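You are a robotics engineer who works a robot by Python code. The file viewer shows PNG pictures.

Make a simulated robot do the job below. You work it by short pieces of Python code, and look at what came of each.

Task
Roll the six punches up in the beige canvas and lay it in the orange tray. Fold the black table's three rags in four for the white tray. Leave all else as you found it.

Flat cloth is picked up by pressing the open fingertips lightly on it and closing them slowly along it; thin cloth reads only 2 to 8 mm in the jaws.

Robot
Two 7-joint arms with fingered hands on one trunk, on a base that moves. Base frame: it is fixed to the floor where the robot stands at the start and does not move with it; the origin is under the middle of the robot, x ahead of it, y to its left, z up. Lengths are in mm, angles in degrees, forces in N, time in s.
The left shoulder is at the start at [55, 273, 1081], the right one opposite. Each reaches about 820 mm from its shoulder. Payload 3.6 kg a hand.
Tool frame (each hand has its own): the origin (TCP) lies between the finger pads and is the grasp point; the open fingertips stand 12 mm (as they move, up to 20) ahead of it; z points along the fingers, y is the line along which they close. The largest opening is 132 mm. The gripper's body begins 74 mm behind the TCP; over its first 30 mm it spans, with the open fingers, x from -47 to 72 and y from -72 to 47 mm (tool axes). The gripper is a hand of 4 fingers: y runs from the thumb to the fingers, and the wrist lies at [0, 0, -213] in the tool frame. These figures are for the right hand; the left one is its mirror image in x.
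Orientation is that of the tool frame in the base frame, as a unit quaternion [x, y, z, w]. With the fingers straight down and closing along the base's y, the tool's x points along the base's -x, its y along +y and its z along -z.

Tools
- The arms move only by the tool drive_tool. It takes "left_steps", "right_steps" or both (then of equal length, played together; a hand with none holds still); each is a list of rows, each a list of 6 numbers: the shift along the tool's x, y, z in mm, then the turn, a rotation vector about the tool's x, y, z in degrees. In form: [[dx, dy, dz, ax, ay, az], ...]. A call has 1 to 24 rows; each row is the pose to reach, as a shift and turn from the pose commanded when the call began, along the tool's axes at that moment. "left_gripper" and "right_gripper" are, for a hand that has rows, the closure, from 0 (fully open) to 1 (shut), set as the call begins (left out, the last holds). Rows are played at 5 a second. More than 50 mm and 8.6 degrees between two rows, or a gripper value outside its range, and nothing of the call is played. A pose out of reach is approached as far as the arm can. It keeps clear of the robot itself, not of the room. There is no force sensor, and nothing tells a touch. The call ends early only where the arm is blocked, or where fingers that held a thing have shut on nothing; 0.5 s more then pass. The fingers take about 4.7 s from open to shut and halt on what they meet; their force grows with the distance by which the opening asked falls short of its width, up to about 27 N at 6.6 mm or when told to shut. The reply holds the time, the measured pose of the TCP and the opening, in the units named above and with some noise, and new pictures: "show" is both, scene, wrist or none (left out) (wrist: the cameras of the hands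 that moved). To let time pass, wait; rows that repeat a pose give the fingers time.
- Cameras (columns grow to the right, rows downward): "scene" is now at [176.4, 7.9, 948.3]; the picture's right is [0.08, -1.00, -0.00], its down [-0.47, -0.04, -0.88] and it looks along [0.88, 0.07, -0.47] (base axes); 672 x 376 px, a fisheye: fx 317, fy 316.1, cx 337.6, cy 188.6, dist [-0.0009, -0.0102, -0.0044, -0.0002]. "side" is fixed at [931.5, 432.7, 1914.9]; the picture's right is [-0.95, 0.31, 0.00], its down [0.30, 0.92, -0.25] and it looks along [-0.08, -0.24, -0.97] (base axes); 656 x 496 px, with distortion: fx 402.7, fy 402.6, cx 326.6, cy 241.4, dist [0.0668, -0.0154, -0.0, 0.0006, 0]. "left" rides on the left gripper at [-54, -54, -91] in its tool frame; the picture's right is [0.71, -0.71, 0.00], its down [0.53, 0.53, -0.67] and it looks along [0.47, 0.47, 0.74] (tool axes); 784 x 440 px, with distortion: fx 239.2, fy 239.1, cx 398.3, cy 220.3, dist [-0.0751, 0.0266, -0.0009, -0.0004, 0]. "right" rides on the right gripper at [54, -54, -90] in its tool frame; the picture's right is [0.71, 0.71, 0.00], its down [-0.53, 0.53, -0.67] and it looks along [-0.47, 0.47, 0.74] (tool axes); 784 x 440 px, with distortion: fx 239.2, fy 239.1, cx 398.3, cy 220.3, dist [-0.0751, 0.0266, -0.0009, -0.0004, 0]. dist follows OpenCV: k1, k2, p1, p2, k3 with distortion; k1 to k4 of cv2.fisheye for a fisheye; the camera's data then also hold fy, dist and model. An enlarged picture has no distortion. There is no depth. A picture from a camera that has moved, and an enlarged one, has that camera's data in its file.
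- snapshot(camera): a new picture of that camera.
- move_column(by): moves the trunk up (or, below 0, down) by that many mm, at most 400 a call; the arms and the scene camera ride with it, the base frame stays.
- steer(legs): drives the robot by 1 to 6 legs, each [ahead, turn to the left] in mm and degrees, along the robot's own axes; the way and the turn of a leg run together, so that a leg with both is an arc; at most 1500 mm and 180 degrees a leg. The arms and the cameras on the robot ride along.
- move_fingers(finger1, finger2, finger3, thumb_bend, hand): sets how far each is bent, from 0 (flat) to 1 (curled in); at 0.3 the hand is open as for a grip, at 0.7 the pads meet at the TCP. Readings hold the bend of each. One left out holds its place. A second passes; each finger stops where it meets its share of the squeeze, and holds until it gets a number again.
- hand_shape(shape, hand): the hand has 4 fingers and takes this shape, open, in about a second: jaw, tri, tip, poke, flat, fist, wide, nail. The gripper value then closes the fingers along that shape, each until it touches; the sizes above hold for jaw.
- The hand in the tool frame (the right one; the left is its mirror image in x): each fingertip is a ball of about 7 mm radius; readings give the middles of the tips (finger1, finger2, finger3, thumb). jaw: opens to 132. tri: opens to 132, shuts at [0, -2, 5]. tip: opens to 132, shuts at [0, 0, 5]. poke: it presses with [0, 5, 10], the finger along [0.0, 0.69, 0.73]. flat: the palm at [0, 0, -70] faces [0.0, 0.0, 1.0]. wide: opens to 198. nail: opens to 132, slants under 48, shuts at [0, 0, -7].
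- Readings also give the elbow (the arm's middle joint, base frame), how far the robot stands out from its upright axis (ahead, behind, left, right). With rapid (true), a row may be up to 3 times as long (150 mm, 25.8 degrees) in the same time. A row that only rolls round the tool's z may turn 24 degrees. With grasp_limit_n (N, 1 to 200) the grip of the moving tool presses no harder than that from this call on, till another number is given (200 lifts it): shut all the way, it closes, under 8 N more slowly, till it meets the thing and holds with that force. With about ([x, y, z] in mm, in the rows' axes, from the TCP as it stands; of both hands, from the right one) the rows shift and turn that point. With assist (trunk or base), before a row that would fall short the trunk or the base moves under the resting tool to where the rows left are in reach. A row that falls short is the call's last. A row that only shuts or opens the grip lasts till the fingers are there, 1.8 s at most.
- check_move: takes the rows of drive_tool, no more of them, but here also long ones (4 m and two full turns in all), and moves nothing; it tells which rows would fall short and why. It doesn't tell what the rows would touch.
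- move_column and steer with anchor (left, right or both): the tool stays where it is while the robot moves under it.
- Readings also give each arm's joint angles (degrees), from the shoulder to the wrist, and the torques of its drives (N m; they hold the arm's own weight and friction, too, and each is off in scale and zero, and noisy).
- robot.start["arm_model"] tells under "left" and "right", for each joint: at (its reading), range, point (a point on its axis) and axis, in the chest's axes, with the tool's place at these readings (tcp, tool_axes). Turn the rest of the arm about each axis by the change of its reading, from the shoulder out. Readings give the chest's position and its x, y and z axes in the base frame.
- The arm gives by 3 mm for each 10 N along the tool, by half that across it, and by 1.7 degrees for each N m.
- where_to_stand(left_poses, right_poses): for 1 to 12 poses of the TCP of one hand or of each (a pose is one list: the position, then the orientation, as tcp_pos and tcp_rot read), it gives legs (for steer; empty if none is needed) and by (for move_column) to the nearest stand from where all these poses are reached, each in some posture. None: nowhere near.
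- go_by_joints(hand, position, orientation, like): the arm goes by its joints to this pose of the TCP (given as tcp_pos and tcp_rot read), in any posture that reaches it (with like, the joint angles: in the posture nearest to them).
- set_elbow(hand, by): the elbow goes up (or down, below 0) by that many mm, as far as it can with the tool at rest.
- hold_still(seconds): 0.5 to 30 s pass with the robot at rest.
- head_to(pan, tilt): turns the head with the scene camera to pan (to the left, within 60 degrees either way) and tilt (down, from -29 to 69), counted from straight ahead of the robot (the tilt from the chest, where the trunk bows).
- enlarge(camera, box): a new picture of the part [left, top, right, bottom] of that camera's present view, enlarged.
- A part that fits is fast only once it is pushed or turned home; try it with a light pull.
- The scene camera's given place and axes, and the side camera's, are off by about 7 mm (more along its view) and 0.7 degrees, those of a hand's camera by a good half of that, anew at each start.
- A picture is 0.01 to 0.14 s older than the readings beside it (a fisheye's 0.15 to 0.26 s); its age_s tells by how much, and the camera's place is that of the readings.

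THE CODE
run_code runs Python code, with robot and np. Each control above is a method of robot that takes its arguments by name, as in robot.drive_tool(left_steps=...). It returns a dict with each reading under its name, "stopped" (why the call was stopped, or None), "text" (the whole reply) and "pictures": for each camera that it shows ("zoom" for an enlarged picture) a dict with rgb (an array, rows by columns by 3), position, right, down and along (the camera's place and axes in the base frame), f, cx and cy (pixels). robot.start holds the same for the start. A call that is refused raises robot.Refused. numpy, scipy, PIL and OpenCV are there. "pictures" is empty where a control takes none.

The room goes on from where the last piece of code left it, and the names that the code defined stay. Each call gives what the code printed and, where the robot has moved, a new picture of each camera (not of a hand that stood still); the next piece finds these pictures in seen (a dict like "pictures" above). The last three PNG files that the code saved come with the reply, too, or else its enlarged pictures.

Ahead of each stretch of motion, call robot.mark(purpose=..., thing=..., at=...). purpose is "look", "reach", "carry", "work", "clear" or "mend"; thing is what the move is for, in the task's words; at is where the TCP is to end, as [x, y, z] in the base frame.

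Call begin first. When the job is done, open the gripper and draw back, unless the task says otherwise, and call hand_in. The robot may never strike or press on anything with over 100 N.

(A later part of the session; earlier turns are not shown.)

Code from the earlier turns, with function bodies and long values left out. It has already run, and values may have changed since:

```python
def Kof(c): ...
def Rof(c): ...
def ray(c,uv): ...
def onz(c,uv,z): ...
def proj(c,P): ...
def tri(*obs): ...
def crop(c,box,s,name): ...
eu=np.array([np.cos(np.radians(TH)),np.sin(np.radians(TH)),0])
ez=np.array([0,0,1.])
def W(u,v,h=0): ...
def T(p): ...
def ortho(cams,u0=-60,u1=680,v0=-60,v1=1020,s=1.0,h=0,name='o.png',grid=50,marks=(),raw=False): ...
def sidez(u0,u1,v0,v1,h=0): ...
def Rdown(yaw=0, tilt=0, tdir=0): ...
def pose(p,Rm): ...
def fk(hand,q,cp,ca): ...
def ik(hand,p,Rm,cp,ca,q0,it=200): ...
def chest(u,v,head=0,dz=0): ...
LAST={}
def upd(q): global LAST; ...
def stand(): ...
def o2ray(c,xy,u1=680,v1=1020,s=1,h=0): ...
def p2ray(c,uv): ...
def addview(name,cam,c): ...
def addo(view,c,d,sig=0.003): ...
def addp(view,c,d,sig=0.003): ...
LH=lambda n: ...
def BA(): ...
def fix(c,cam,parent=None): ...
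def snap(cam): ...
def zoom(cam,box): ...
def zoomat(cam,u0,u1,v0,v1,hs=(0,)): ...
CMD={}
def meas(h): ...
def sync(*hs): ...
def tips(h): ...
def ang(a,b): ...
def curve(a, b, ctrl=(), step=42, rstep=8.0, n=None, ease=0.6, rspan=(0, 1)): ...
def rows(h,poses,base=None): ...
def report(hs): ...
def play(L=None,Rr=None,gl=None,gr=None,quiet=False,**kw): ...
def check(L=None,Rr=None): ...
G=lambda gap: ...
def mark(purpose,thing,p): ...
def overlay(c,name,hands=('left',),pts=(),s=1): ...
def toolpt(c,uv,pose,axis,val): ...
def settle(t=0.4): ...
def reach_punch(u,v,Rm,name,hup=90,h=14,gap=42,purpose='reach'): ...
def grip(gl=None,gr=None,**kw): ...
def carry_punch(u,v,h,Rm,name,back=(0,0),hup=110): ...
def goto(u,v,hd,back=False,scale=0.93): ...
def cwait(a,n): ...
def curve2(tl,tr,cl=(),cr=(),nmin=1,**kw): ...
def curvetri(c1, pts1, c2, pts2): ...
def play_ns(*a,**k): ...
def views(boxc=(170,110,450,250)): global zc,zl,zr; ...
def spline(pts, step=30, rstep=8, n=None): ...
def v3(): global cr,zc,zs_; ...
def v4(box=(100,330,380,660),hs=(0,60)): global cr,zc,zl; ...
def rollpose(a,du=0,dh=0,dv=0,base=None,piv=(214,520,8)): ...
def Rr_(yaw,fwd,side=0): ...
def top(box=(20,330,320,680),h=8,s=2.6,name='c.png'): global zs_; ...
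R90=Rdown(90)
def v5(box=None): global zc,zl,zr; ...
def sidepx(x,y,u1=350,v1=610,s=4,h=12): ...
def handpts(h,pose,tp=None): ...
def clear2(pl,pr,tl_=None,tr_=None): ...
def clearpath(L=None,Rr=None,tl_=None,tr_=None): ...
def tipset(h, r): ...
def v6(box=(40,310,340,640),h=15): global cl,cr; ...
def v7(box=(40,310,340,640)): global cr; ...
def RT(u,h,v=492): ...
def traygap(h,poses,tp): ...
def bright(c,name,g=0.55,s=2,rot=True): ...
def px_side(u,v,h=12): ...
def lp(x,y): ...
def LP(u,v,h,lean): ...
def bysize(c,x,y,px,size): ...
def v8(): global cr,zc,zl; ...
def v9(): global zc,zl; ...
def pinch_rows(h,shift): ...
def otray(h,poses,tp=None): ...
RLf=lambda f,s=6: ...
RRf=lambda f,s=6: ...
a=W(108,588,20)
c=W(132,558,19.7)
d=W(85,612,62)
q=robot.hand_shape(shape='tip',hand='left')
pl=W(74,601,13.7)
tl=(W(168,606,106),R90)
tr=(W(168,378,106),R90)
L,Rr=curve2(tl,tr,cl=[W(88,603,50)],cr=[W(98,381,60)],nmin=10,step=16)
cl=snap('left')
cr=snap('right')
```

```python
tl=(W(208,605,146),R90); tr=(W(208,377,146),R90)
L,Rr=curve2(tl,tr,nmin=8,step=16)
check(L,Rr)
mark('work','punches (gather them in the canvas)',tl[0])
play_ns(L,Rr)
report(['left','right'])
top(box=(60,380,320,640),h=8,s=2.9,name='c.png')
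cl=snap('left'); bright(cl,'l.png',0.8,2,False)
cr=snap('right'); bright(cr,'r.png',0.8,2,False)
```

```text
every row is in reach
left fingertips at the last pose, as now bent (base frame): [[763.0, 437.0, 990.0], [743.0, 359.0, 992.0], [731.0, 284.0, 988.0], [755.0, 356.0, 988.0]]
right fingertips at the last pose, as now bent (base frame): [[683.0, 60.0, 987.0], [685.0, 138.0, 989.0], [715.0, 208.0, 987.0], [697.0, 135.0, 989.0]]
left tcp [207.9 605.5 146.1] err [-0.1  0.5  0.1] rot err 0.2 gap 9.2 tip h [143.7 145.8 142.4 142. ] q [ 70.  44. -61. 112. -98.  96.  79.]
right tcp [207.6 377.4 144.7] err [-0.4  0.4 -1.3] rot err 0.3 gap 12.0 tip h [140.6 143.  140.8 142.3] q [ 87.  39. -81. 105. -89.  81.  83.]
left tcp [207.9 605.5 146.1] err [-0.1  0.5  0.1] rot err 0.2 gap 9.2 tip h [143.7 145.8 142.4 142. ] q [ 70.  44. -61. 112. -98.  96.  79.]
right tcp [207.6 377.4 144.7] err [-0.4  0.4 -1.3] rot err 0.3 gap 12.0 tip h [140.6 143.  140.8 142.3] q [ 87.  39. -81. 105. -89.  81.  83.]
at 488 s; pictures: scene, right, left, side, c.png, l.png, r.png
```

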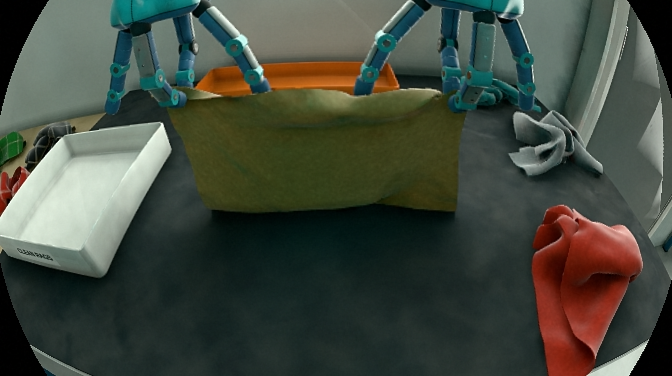

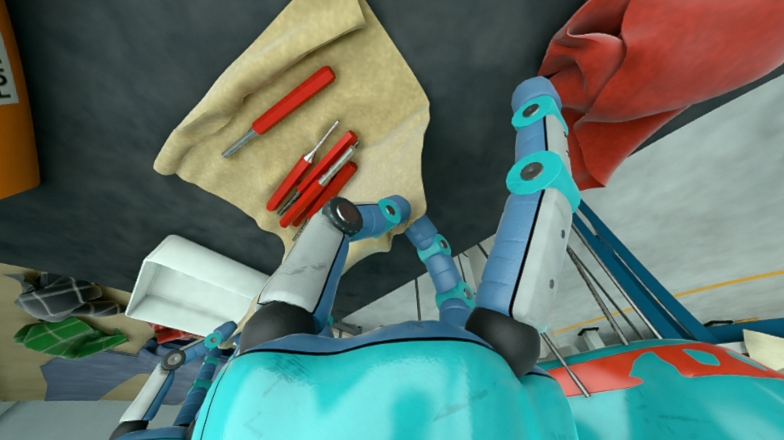

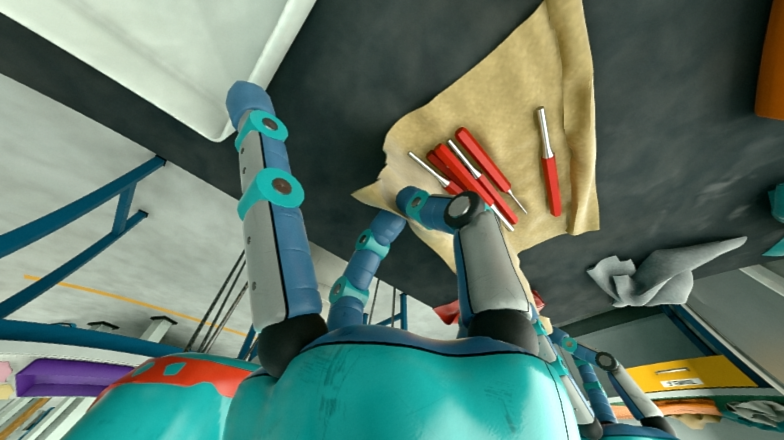

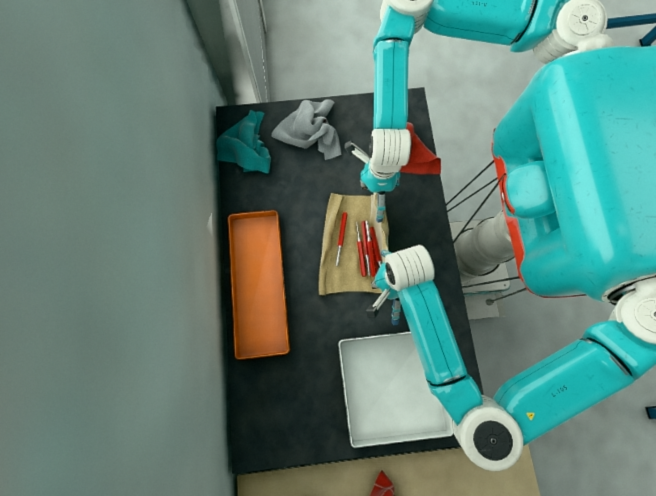

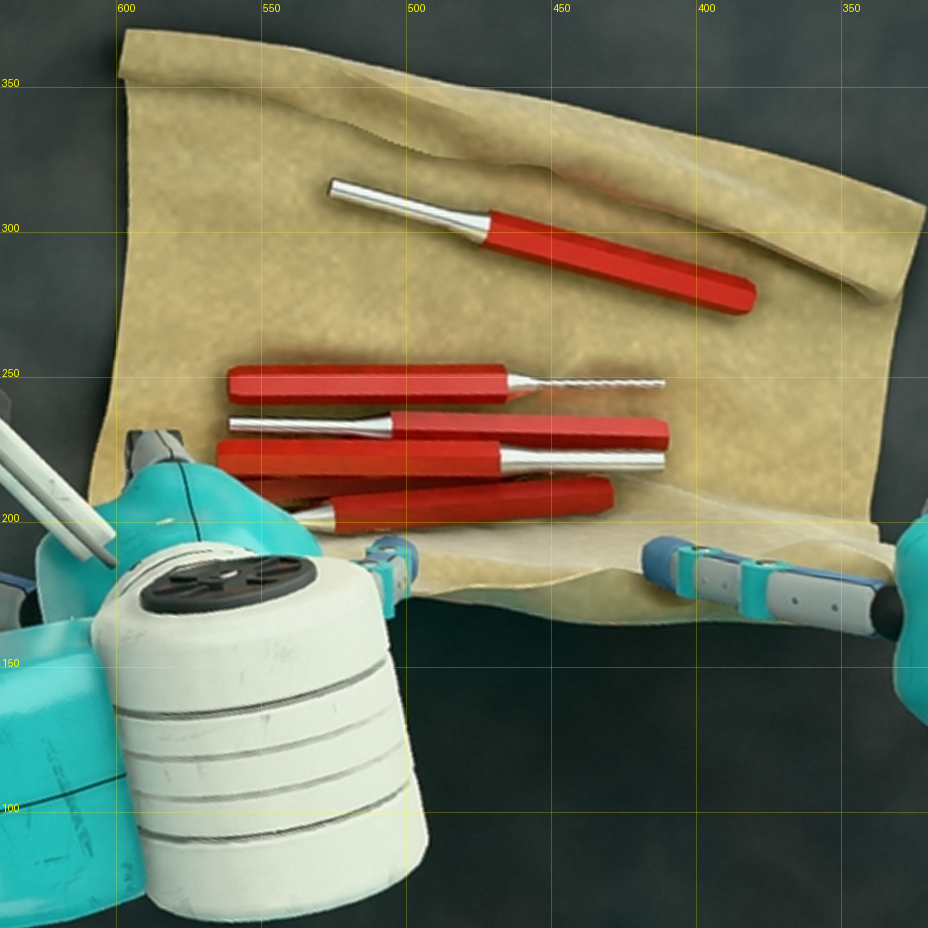

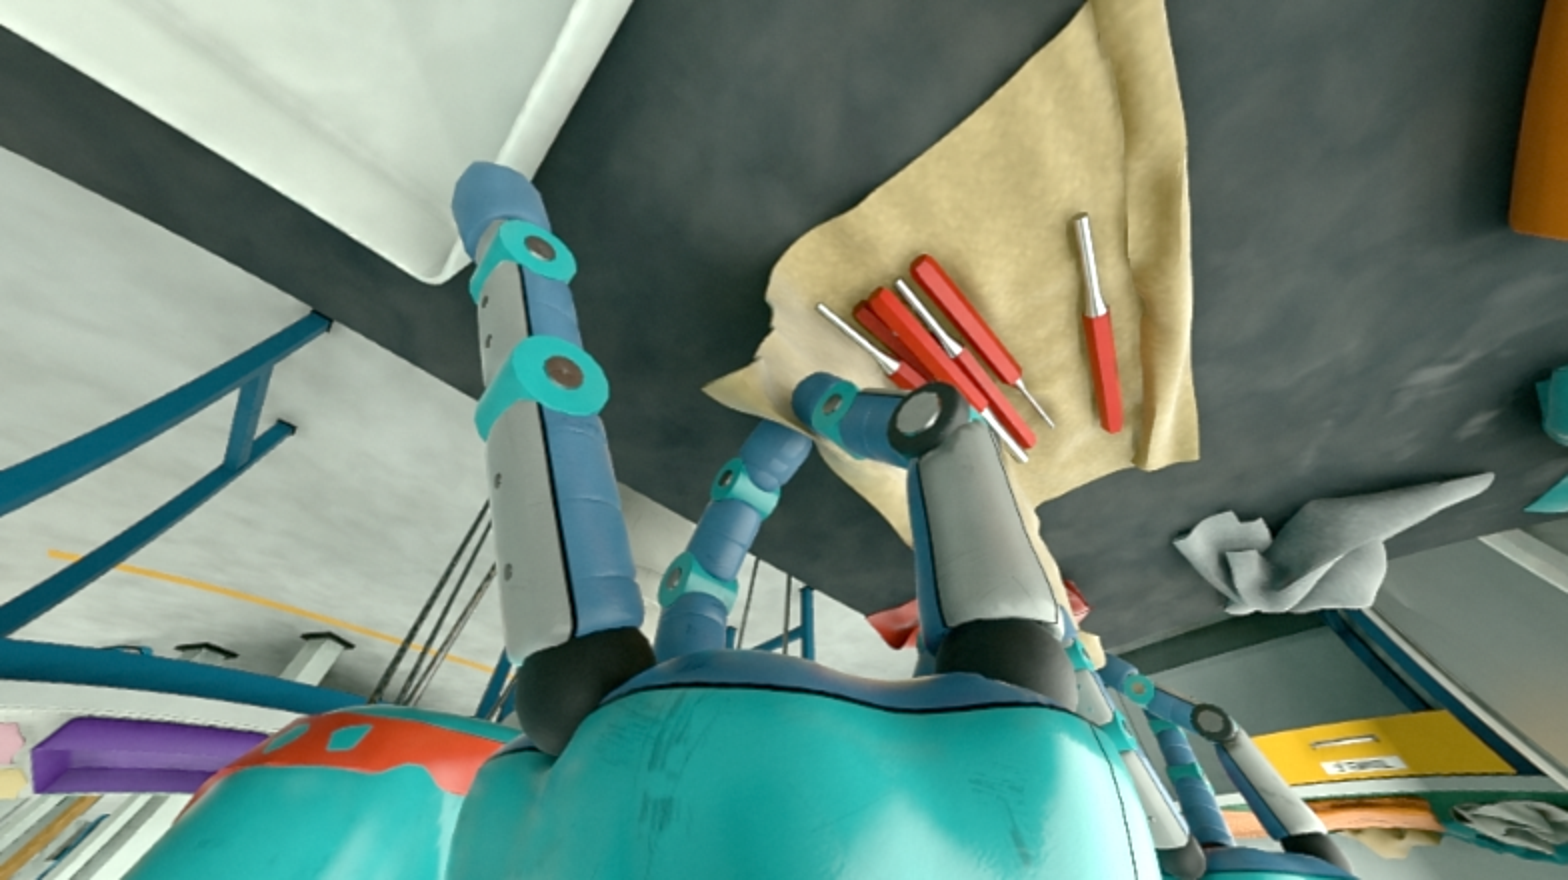

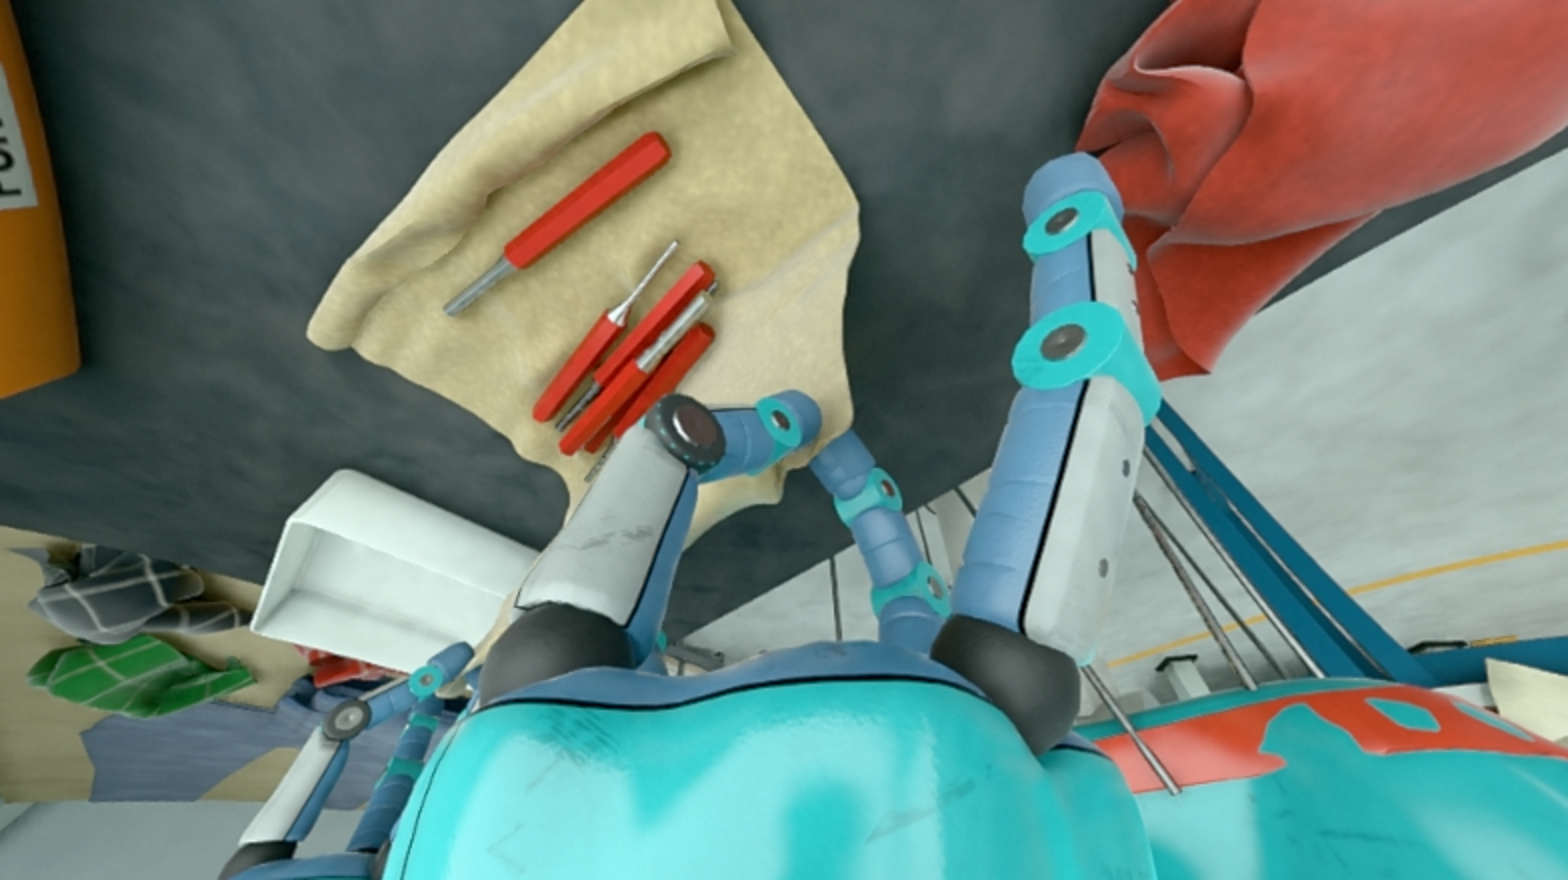

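```python
tl=(W(230,604,168),R90); tr=(W(230,376,168),R90)
L,Rr=curve2(tl,tr,nmin=8,step=16)
check(L,Rr)
mark('work','punches (gather them in the canvas)',tl[0])
play_ns(L,Rr)
report(['left','right'])
top(box=(100,380,330,640),h=8,s=3,name='c.png')
bright(zoomat('left',200,330,400,600,(0,25)),'l.png',0.8,1,False)
bright(zoomat('right',200,330,380,580,(0,25)),'r.png',0.8,1,False)
```

```text
every row is in reach
left fingertips at the last pose, as now bent (base frame): [[785.0, 432.0, 1012.0], [764.0, 353.0, 1014.0], [753.0, 279.0, 1010.0], [776.0, 351.0, 1010.0]]
right fingertips at the last pose, as now bent (base frame): [[704.0, 54.0, 1009.0], [706.0, 132.0, 1011.0], [736.0, 202.0, 1009.0], [719.0, 129.0, 1011.0]]
left tcp [230.  603.7 167.4] err [-0.  -0.3 -0.6] rot err 0.2 gap 9.2 tip h [165.1 167.1 163.6 163.3] q [ 72.  44. -60. 106. -96.  98.  76.]
right tcp [229.1 376.6 167. ] err [-0.9  0.6 -1. ] rot err 0.2 gap 12.0 tip h [163.  165.3 163.  164.6] q [ 89.  38. -79. 100. -86.  83.  79.]
left tcp [230.  603.7 167.4] err [-0.  -0.3 -0.6] rot err 0.2 gap 9.2 tip h [165.1 167.1 163.6 163.3] q [ 72.  44. -60. 106. -96.  98.  76.]
right tcp [229.1 376.6 167. ] err [-0.9  0.6 -1. ] rot err 0.2 gap 12.0 tip h [163.  165.3 163.  164.6] q [ 89.  38. -79. 100. -86.  83.  79.]
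at 491 s; pictures: scene, right, left, side, c.png, l.png, r.png
```

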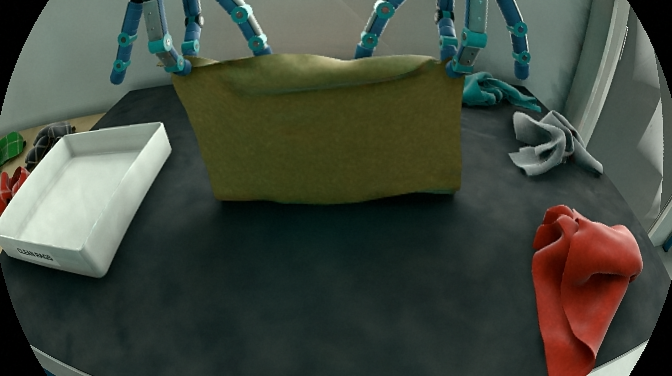

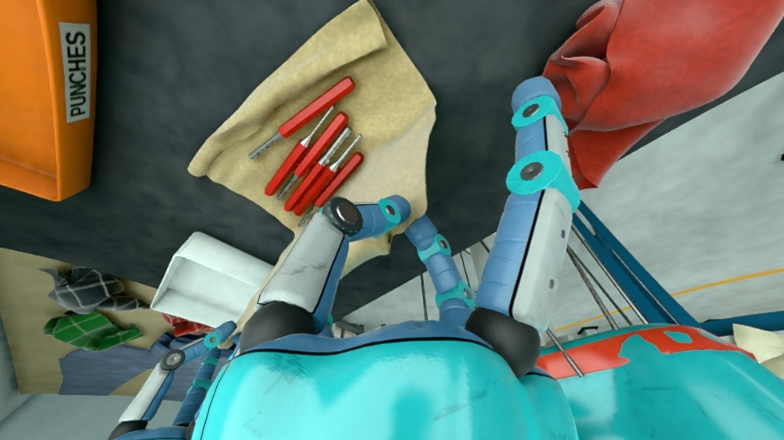

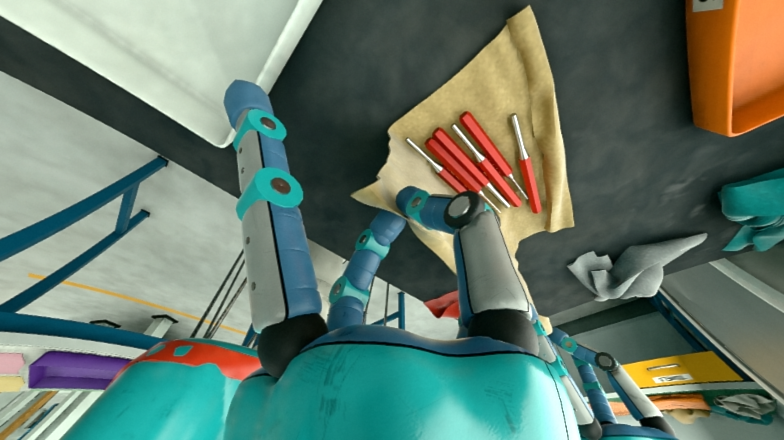

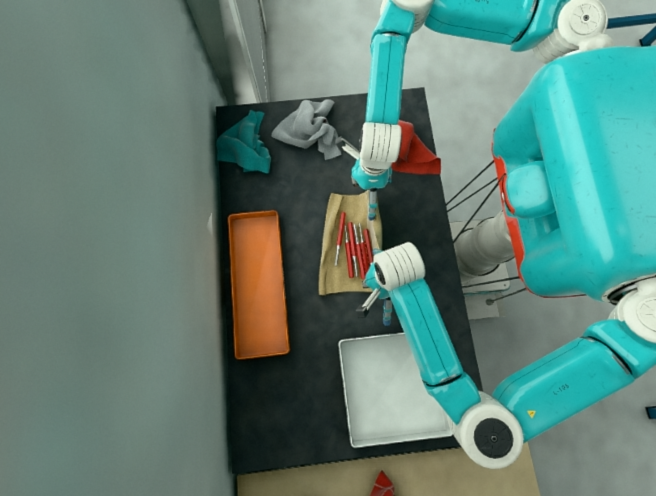

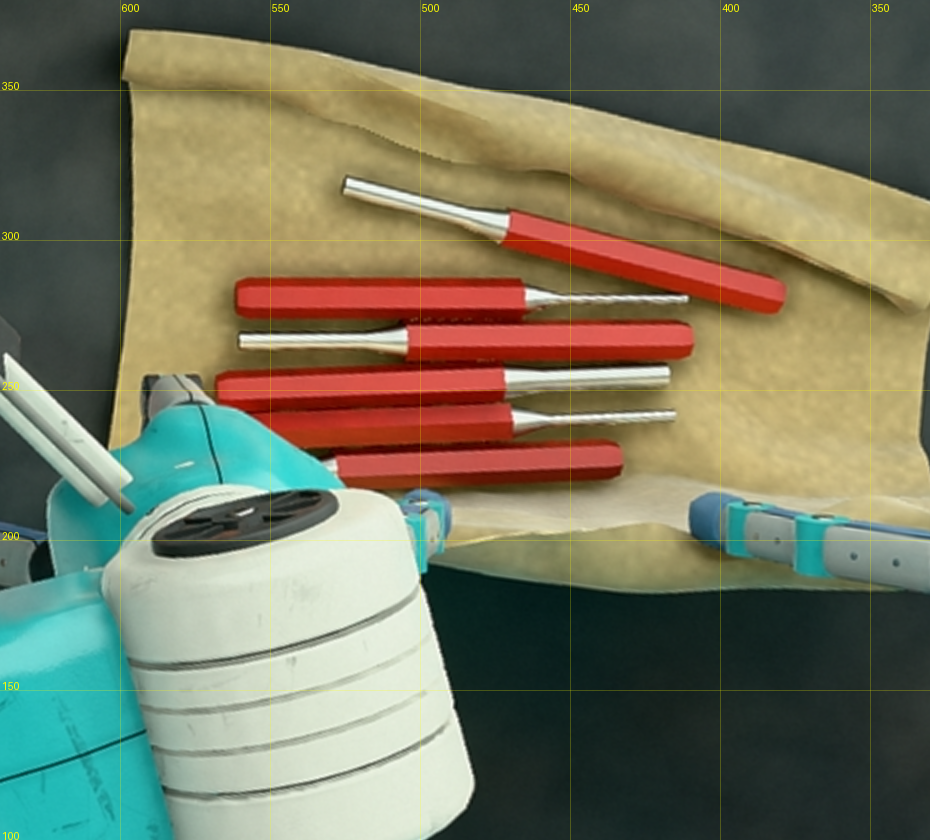

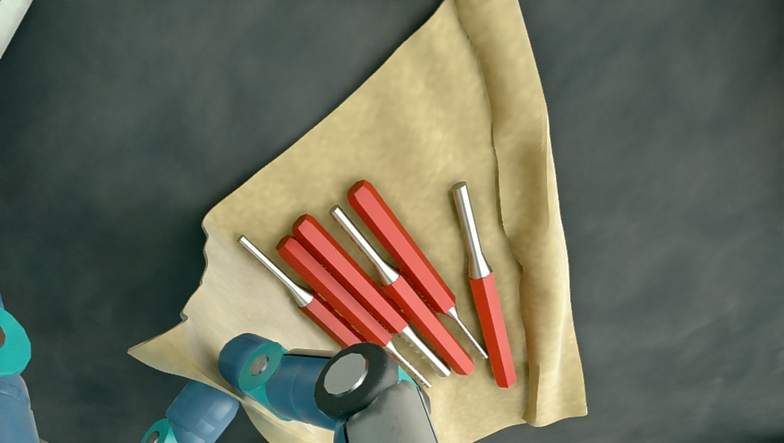

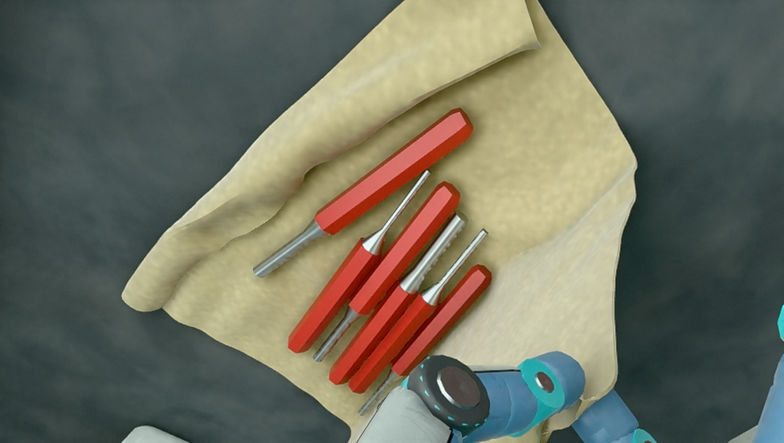

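```python
tl=(W(80,604,23),R90); tr=(W(76,377,23),R90)
L,Rr=curve2(tl,tr,cl=[W(150,605,84)],cr=[W(150,377,84)],nmin=10,step=24)
check(L,Rr); print(len(L),clearpath(L,Rr))
mark('work','beige canvas (lay the near end flat)',tl[0])
play_ns(L,Rr)
report(['left','right'])
top(box=(20,380,300,660),h=8,s=2.6,name='c.png')
cs=snap('scene'); bright(cs,'s.png',0.7,2,False)
```

```text
every row is in reach
left fingertips at the last pose, as now bent (base frame): [[638.0, 462.0, 867.0], [617.0, 384.0, 869.0], [606.0, 310.0, 865.0], [629.0, 381.0, 865.0]]
right fingertips at the last pose, as now bent (base frame): [[555.0, 88.0, 863.0], [556.0, 165.0, 865.0], [587.0, 235.0, 863.0], [569.0, 162.0, 865.0]]
10 [62, 62, 62, 62, 62, 61, 61, 61, 61, 61]
left tcp [ 79.6 604.3  23.1] err [-0.4  0.3  0.1] rot err 0.3 gap 9.2 tip h [22.5 22.8 19.5 19. ] q [  53.   42.  -75.  130. -120.   92.   96.]
right tcp [ 76.1 378.3  20.8] err [ 0.1  1.3 -2.2] rot err 0.3 gap 12.0 tip h [16.6 19.  17.  18.4] q [  75.   32.  -94.  123. -113.   76.  109.]
left tcp [ 79.6 604.3  23.1] err [-0.4  0.3  0.1] rot err 0.3 gap 9.2 tip h [22.5 22.8 19.5 19. ] q [  53.   42.  -75.  130. -120.   92.   96.]
right tcp [ 76.1 378.3  20.8] err [ 0.1  1.3 -2.2] rot err 0.3 gap 12.0 tip h [16.6 19.  17.  18.4] q [  75.   32.  -94.  123. -113.   76.  109.]
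at 493 s; pictures: scene, right, left, side, c.png, s.png
```

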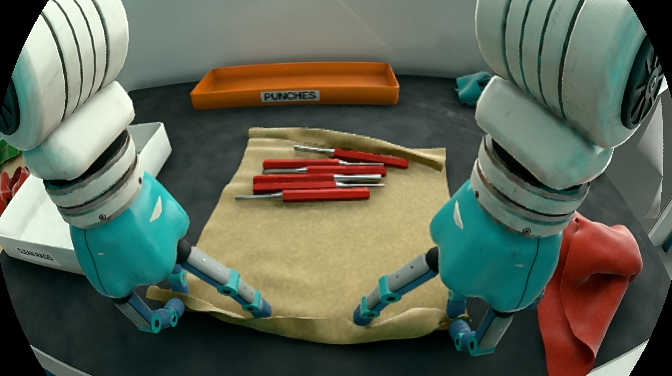

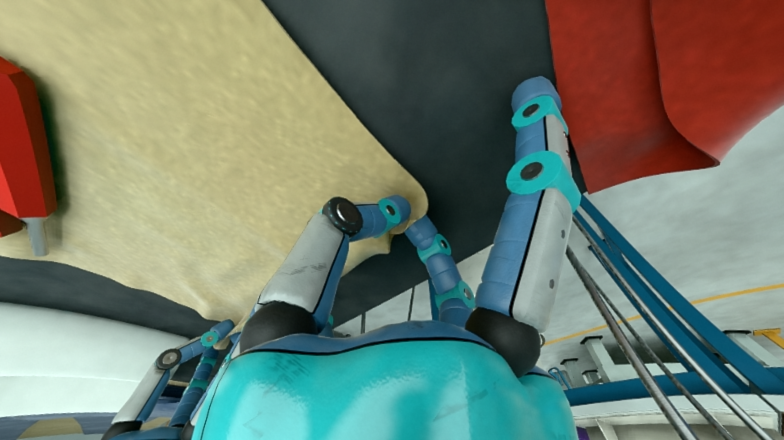

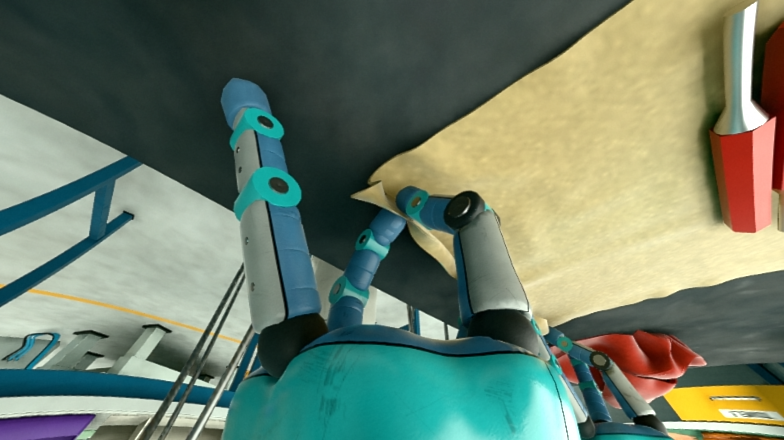

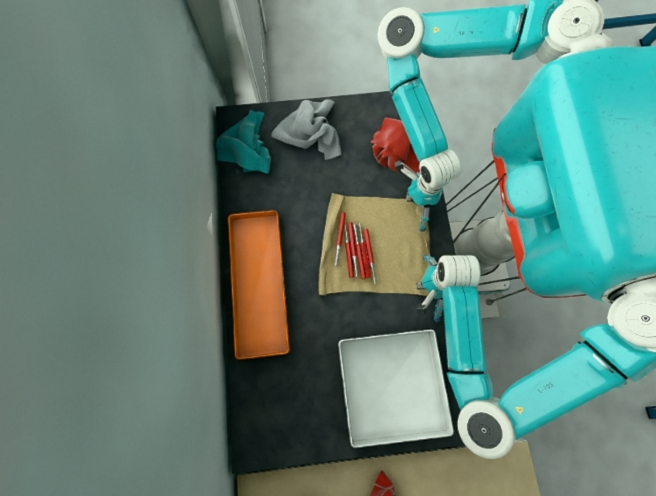

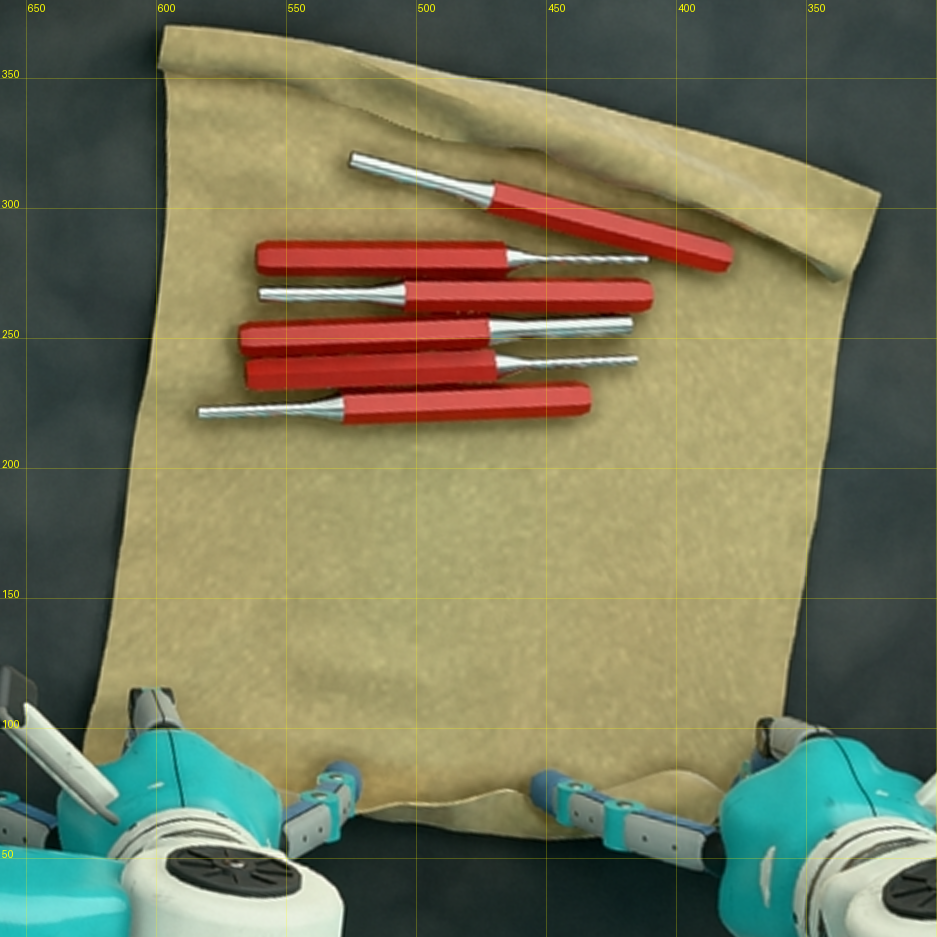

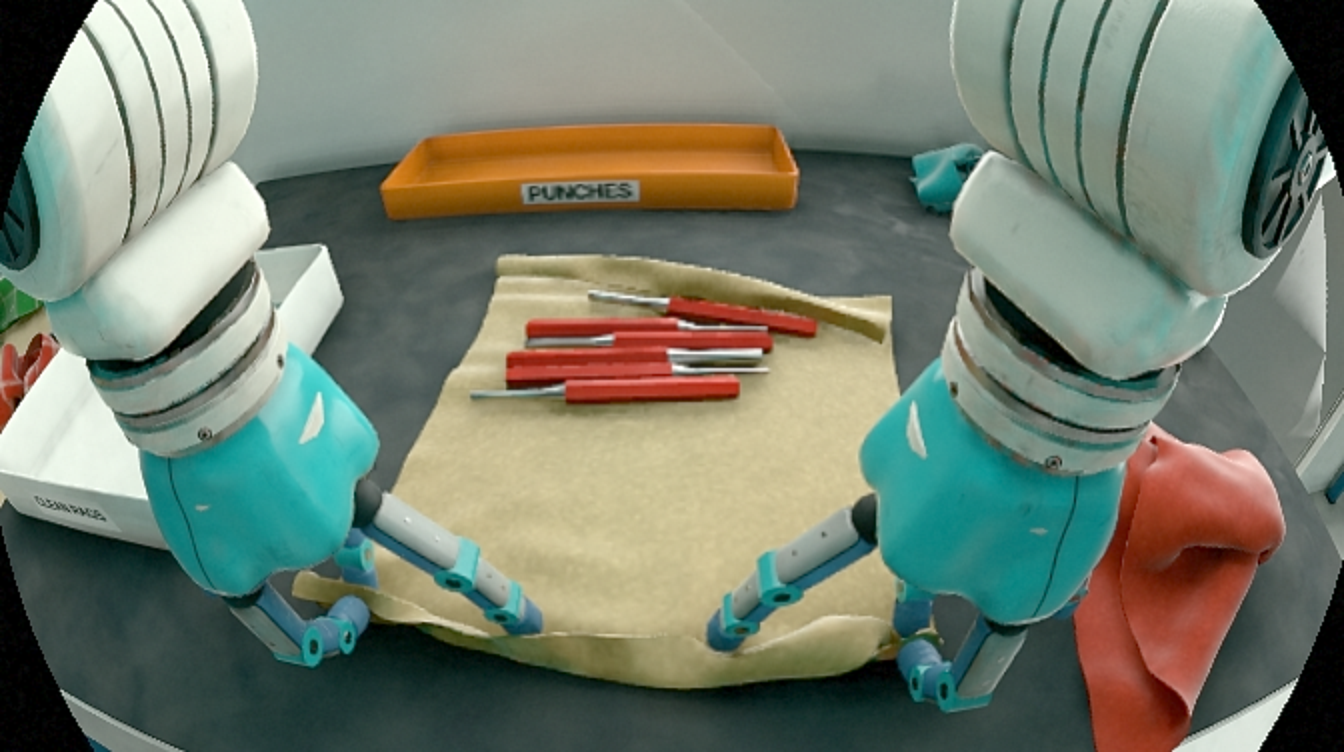

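```python
p0=CMD['left'][0]; p1=CMD['right'][0]
mark('clear','beige canvas',W(85,606,60))
L=[(p0,R90)]*3+[(p0+12*ez,R90),(p0+34*ez+5*eu,R90)]
Rr=[(p1,R90)]*3+[(p1+12*ez,R90),(p1+36*ez+5*eu,R90)]
play(L,Rr,G(24),G(36))
q=robot.move_fingers(finger1=0.64,finger2=0.695,finger3=0.0,thumb_bend=0.695,hand='left'); upd(q)
tl=(W(256,590,42),R90); tr=(W(140,385,75),R90)
mark('reach','punches (handle ends)',tl[0])
L,Rr=curve2(tl,tr,cl=[W(170,606,72)],nmin=10)
print(clearpath(L,Rr))
play(L,Rr)
report(['left','right'])
print(LAST['left_bend'],LAST['left_fingertips'])
cl=snap('left'); ortho([cl],190,330,500,640,6,11,'b.png',10)
top(box=(20,380,300,660),h=8,s=2.6,name='c.png')
cs=snap('scene'); bright(cs,'s.png',0.7,2,False)
```

```text
left tcp [ 84.2 604.2  56.8] err [-0.8  0.2 -0.2] rot err 0.2 gap 24.8 tip h [65.8 51.1 64.9 51.6] q [  56.   43.  -71.  132. -115.   94.   97.]
right tcp [ 80.4 378.1  57.5] err [-0.6  1.1 -1.5] rot err 0.4 gap 35.2 tip h [67.6 51.9 63.7 52.2] q [  79.   34.  -91.  126. -107.   77.  109.]
[22, 27, 33, 42, 52, 63, 74, 84, 94, 103]
left tcp [256.1 590.6  41.7] err [ 0.1  0.6 -0.3] rot err 0.3 gap 3.6 tip h [36.6 36.4 53.9 36.6] q [  64.   36.  -68.   93. -109.   87.   68.]
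right tcp [140.  385.6  73.3] err [ 0.   0.6 -1.7] rot err 0.3 gap 35.2 tip h [83.4 67.7 80.7 68. ] q [  81.   35.  -87.  115. -101.   77.   97.]
left tcp [256.1 590.6  41.7] err [ 0.1  0.6 -0.3] rot err 0.3 gap 3.6 tip h [36.6 36.4 53.9 36.6] q [  64.   36.  -68.   93. -109.   87.   68.]
right tcp [140.  385.6  73.3] err [ 0.   0.6 -1.7] rot err 0.3 gap 35.2 tip h [83.4 67.7 80.7 68. ] q [  81.   35.  -87.  115. -101.   77.   97.]
[0.64, 0.69, 0.0, 0.69] [[-17.1, 0.3, 5.1], [0.3, 7.7, 5.3], [98.8, 0.4, -12.0], [0.2, -8.7, 5.1]]
at 499 s; pictures: scene, right, left, side, b.png, c.png, s.png
```

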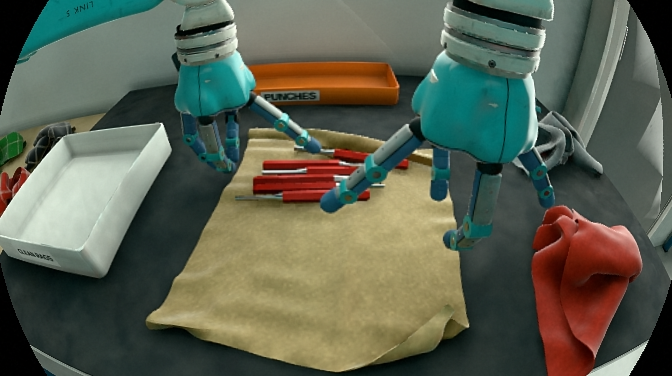

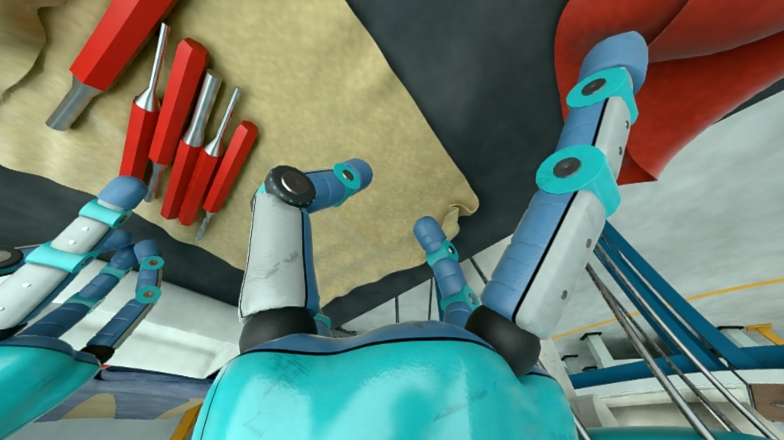

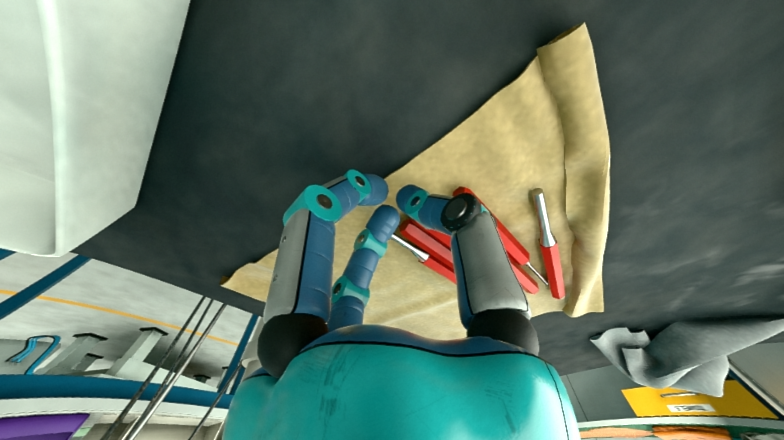

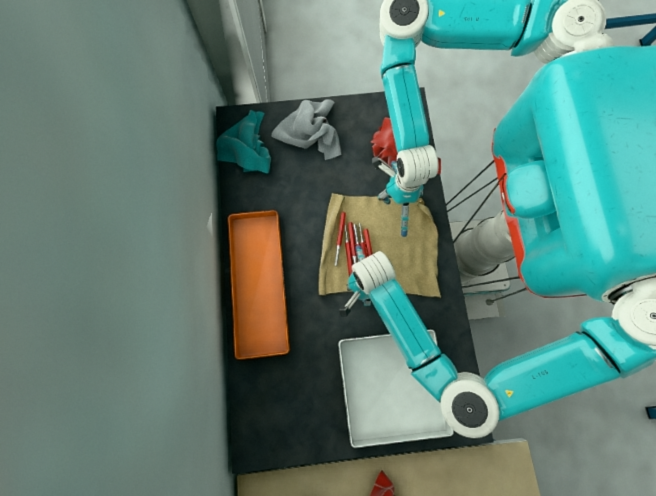

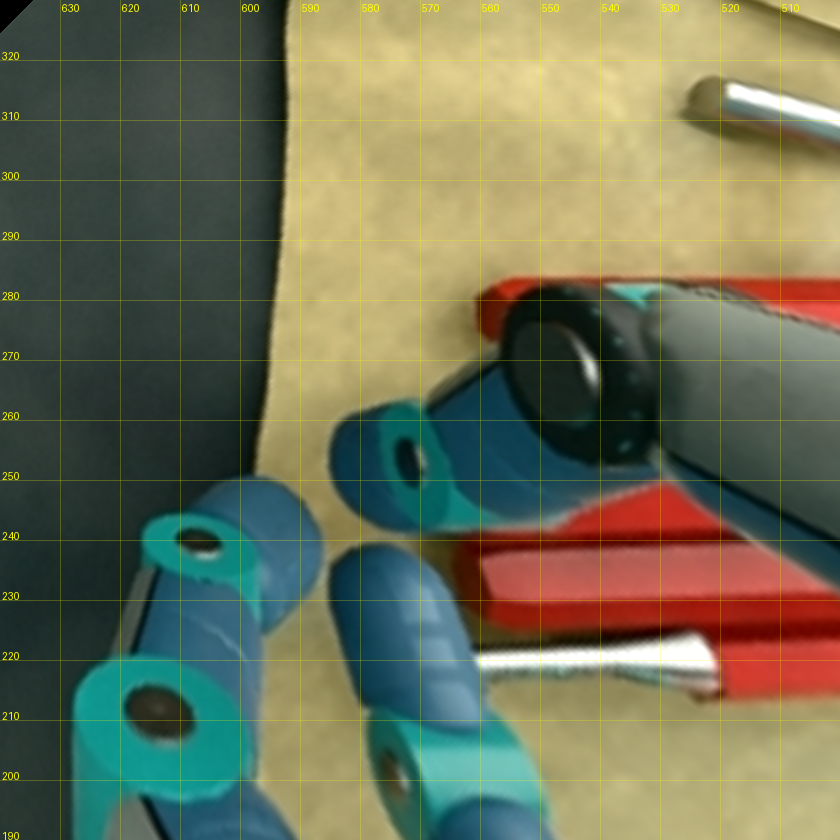

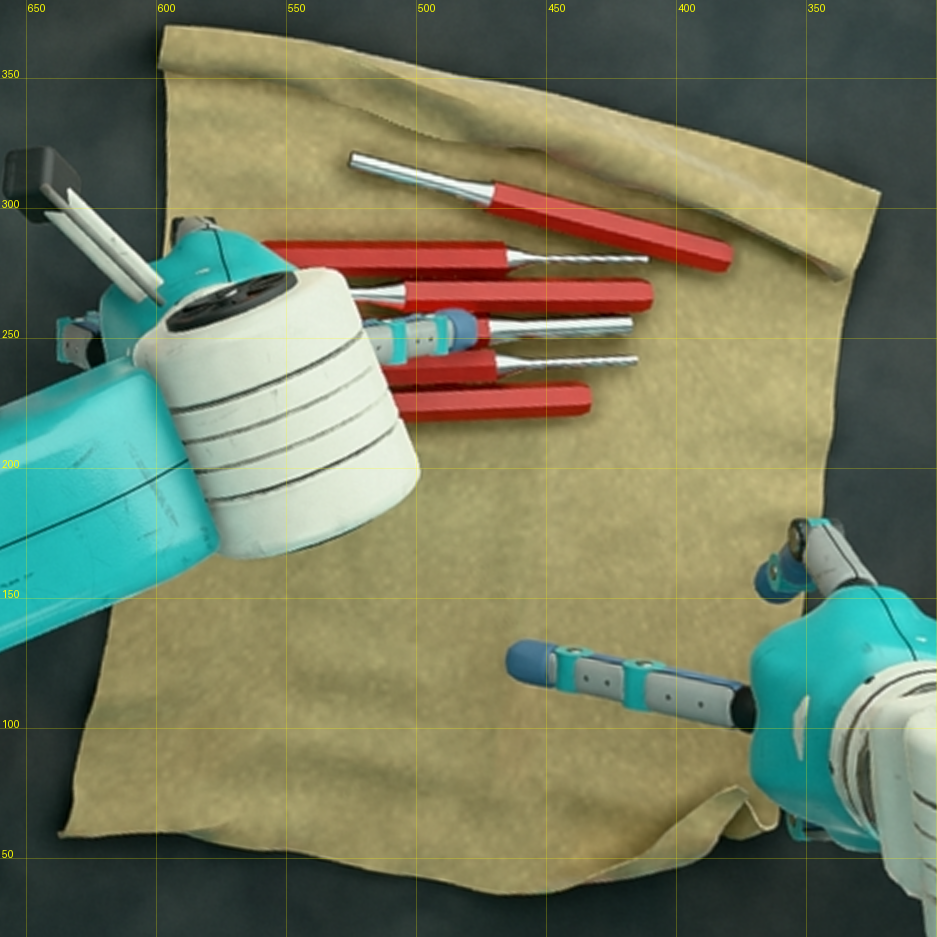

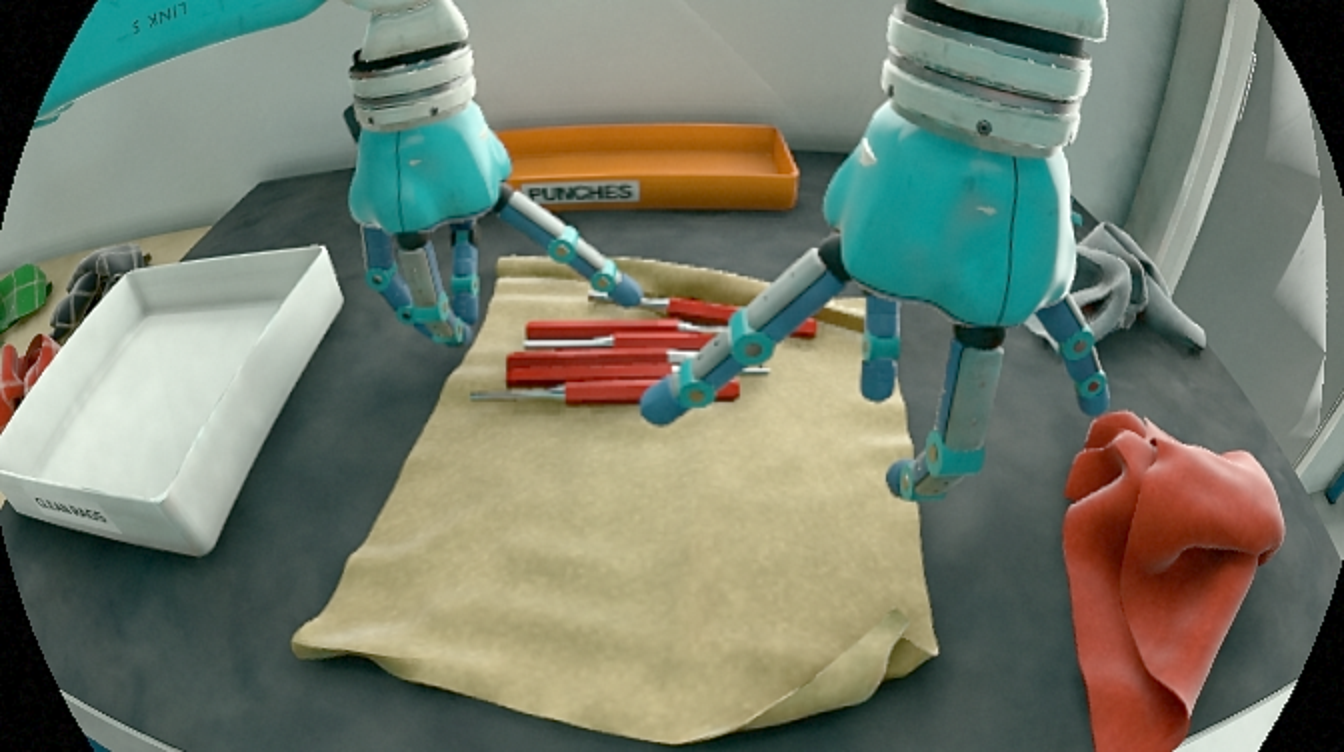

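```python
a=W(258.5,580,19.5); c=W(258.5,548,19.5)
mark('work','punches (push to the middle)',c)
L=[(W(258,584,28),R90),(a,R90)]+[(a+(c-a)*k/6,R90) for k in range(1,7)]
d=W(300,650,85)
L+=curve((c,R90),(d,R90),ctrl=[W(259,566,60)],n=7)
play(L,None)
report(['left'])
top(box=(150,380,330,640),h=8,s=3,name='c.png')
bright(zoomat('scene',200,330,370,600,(0,25)),'a.png',0.9,1,False)
```

```text
left tcp [299.8 650.2  84.9] err [-0.2  0.2 -0.1] rot err 0.1 gap 3.2 tip h [79.8 80.1 96.9 79.8] q [  66.   43.  -64.   89. -103.   89.   57.]
left tcp [299.8 650.2  84.9] err [-0.2  0.2 -0.1] rot err 0.1 gap 3.2 tip h [79.8 80.1 96.9 79.8] q [  66.   43.  -64.   89. -103.   89.   57.]
at 503 s; pictures: scene, left, side, c.png, a.png
```

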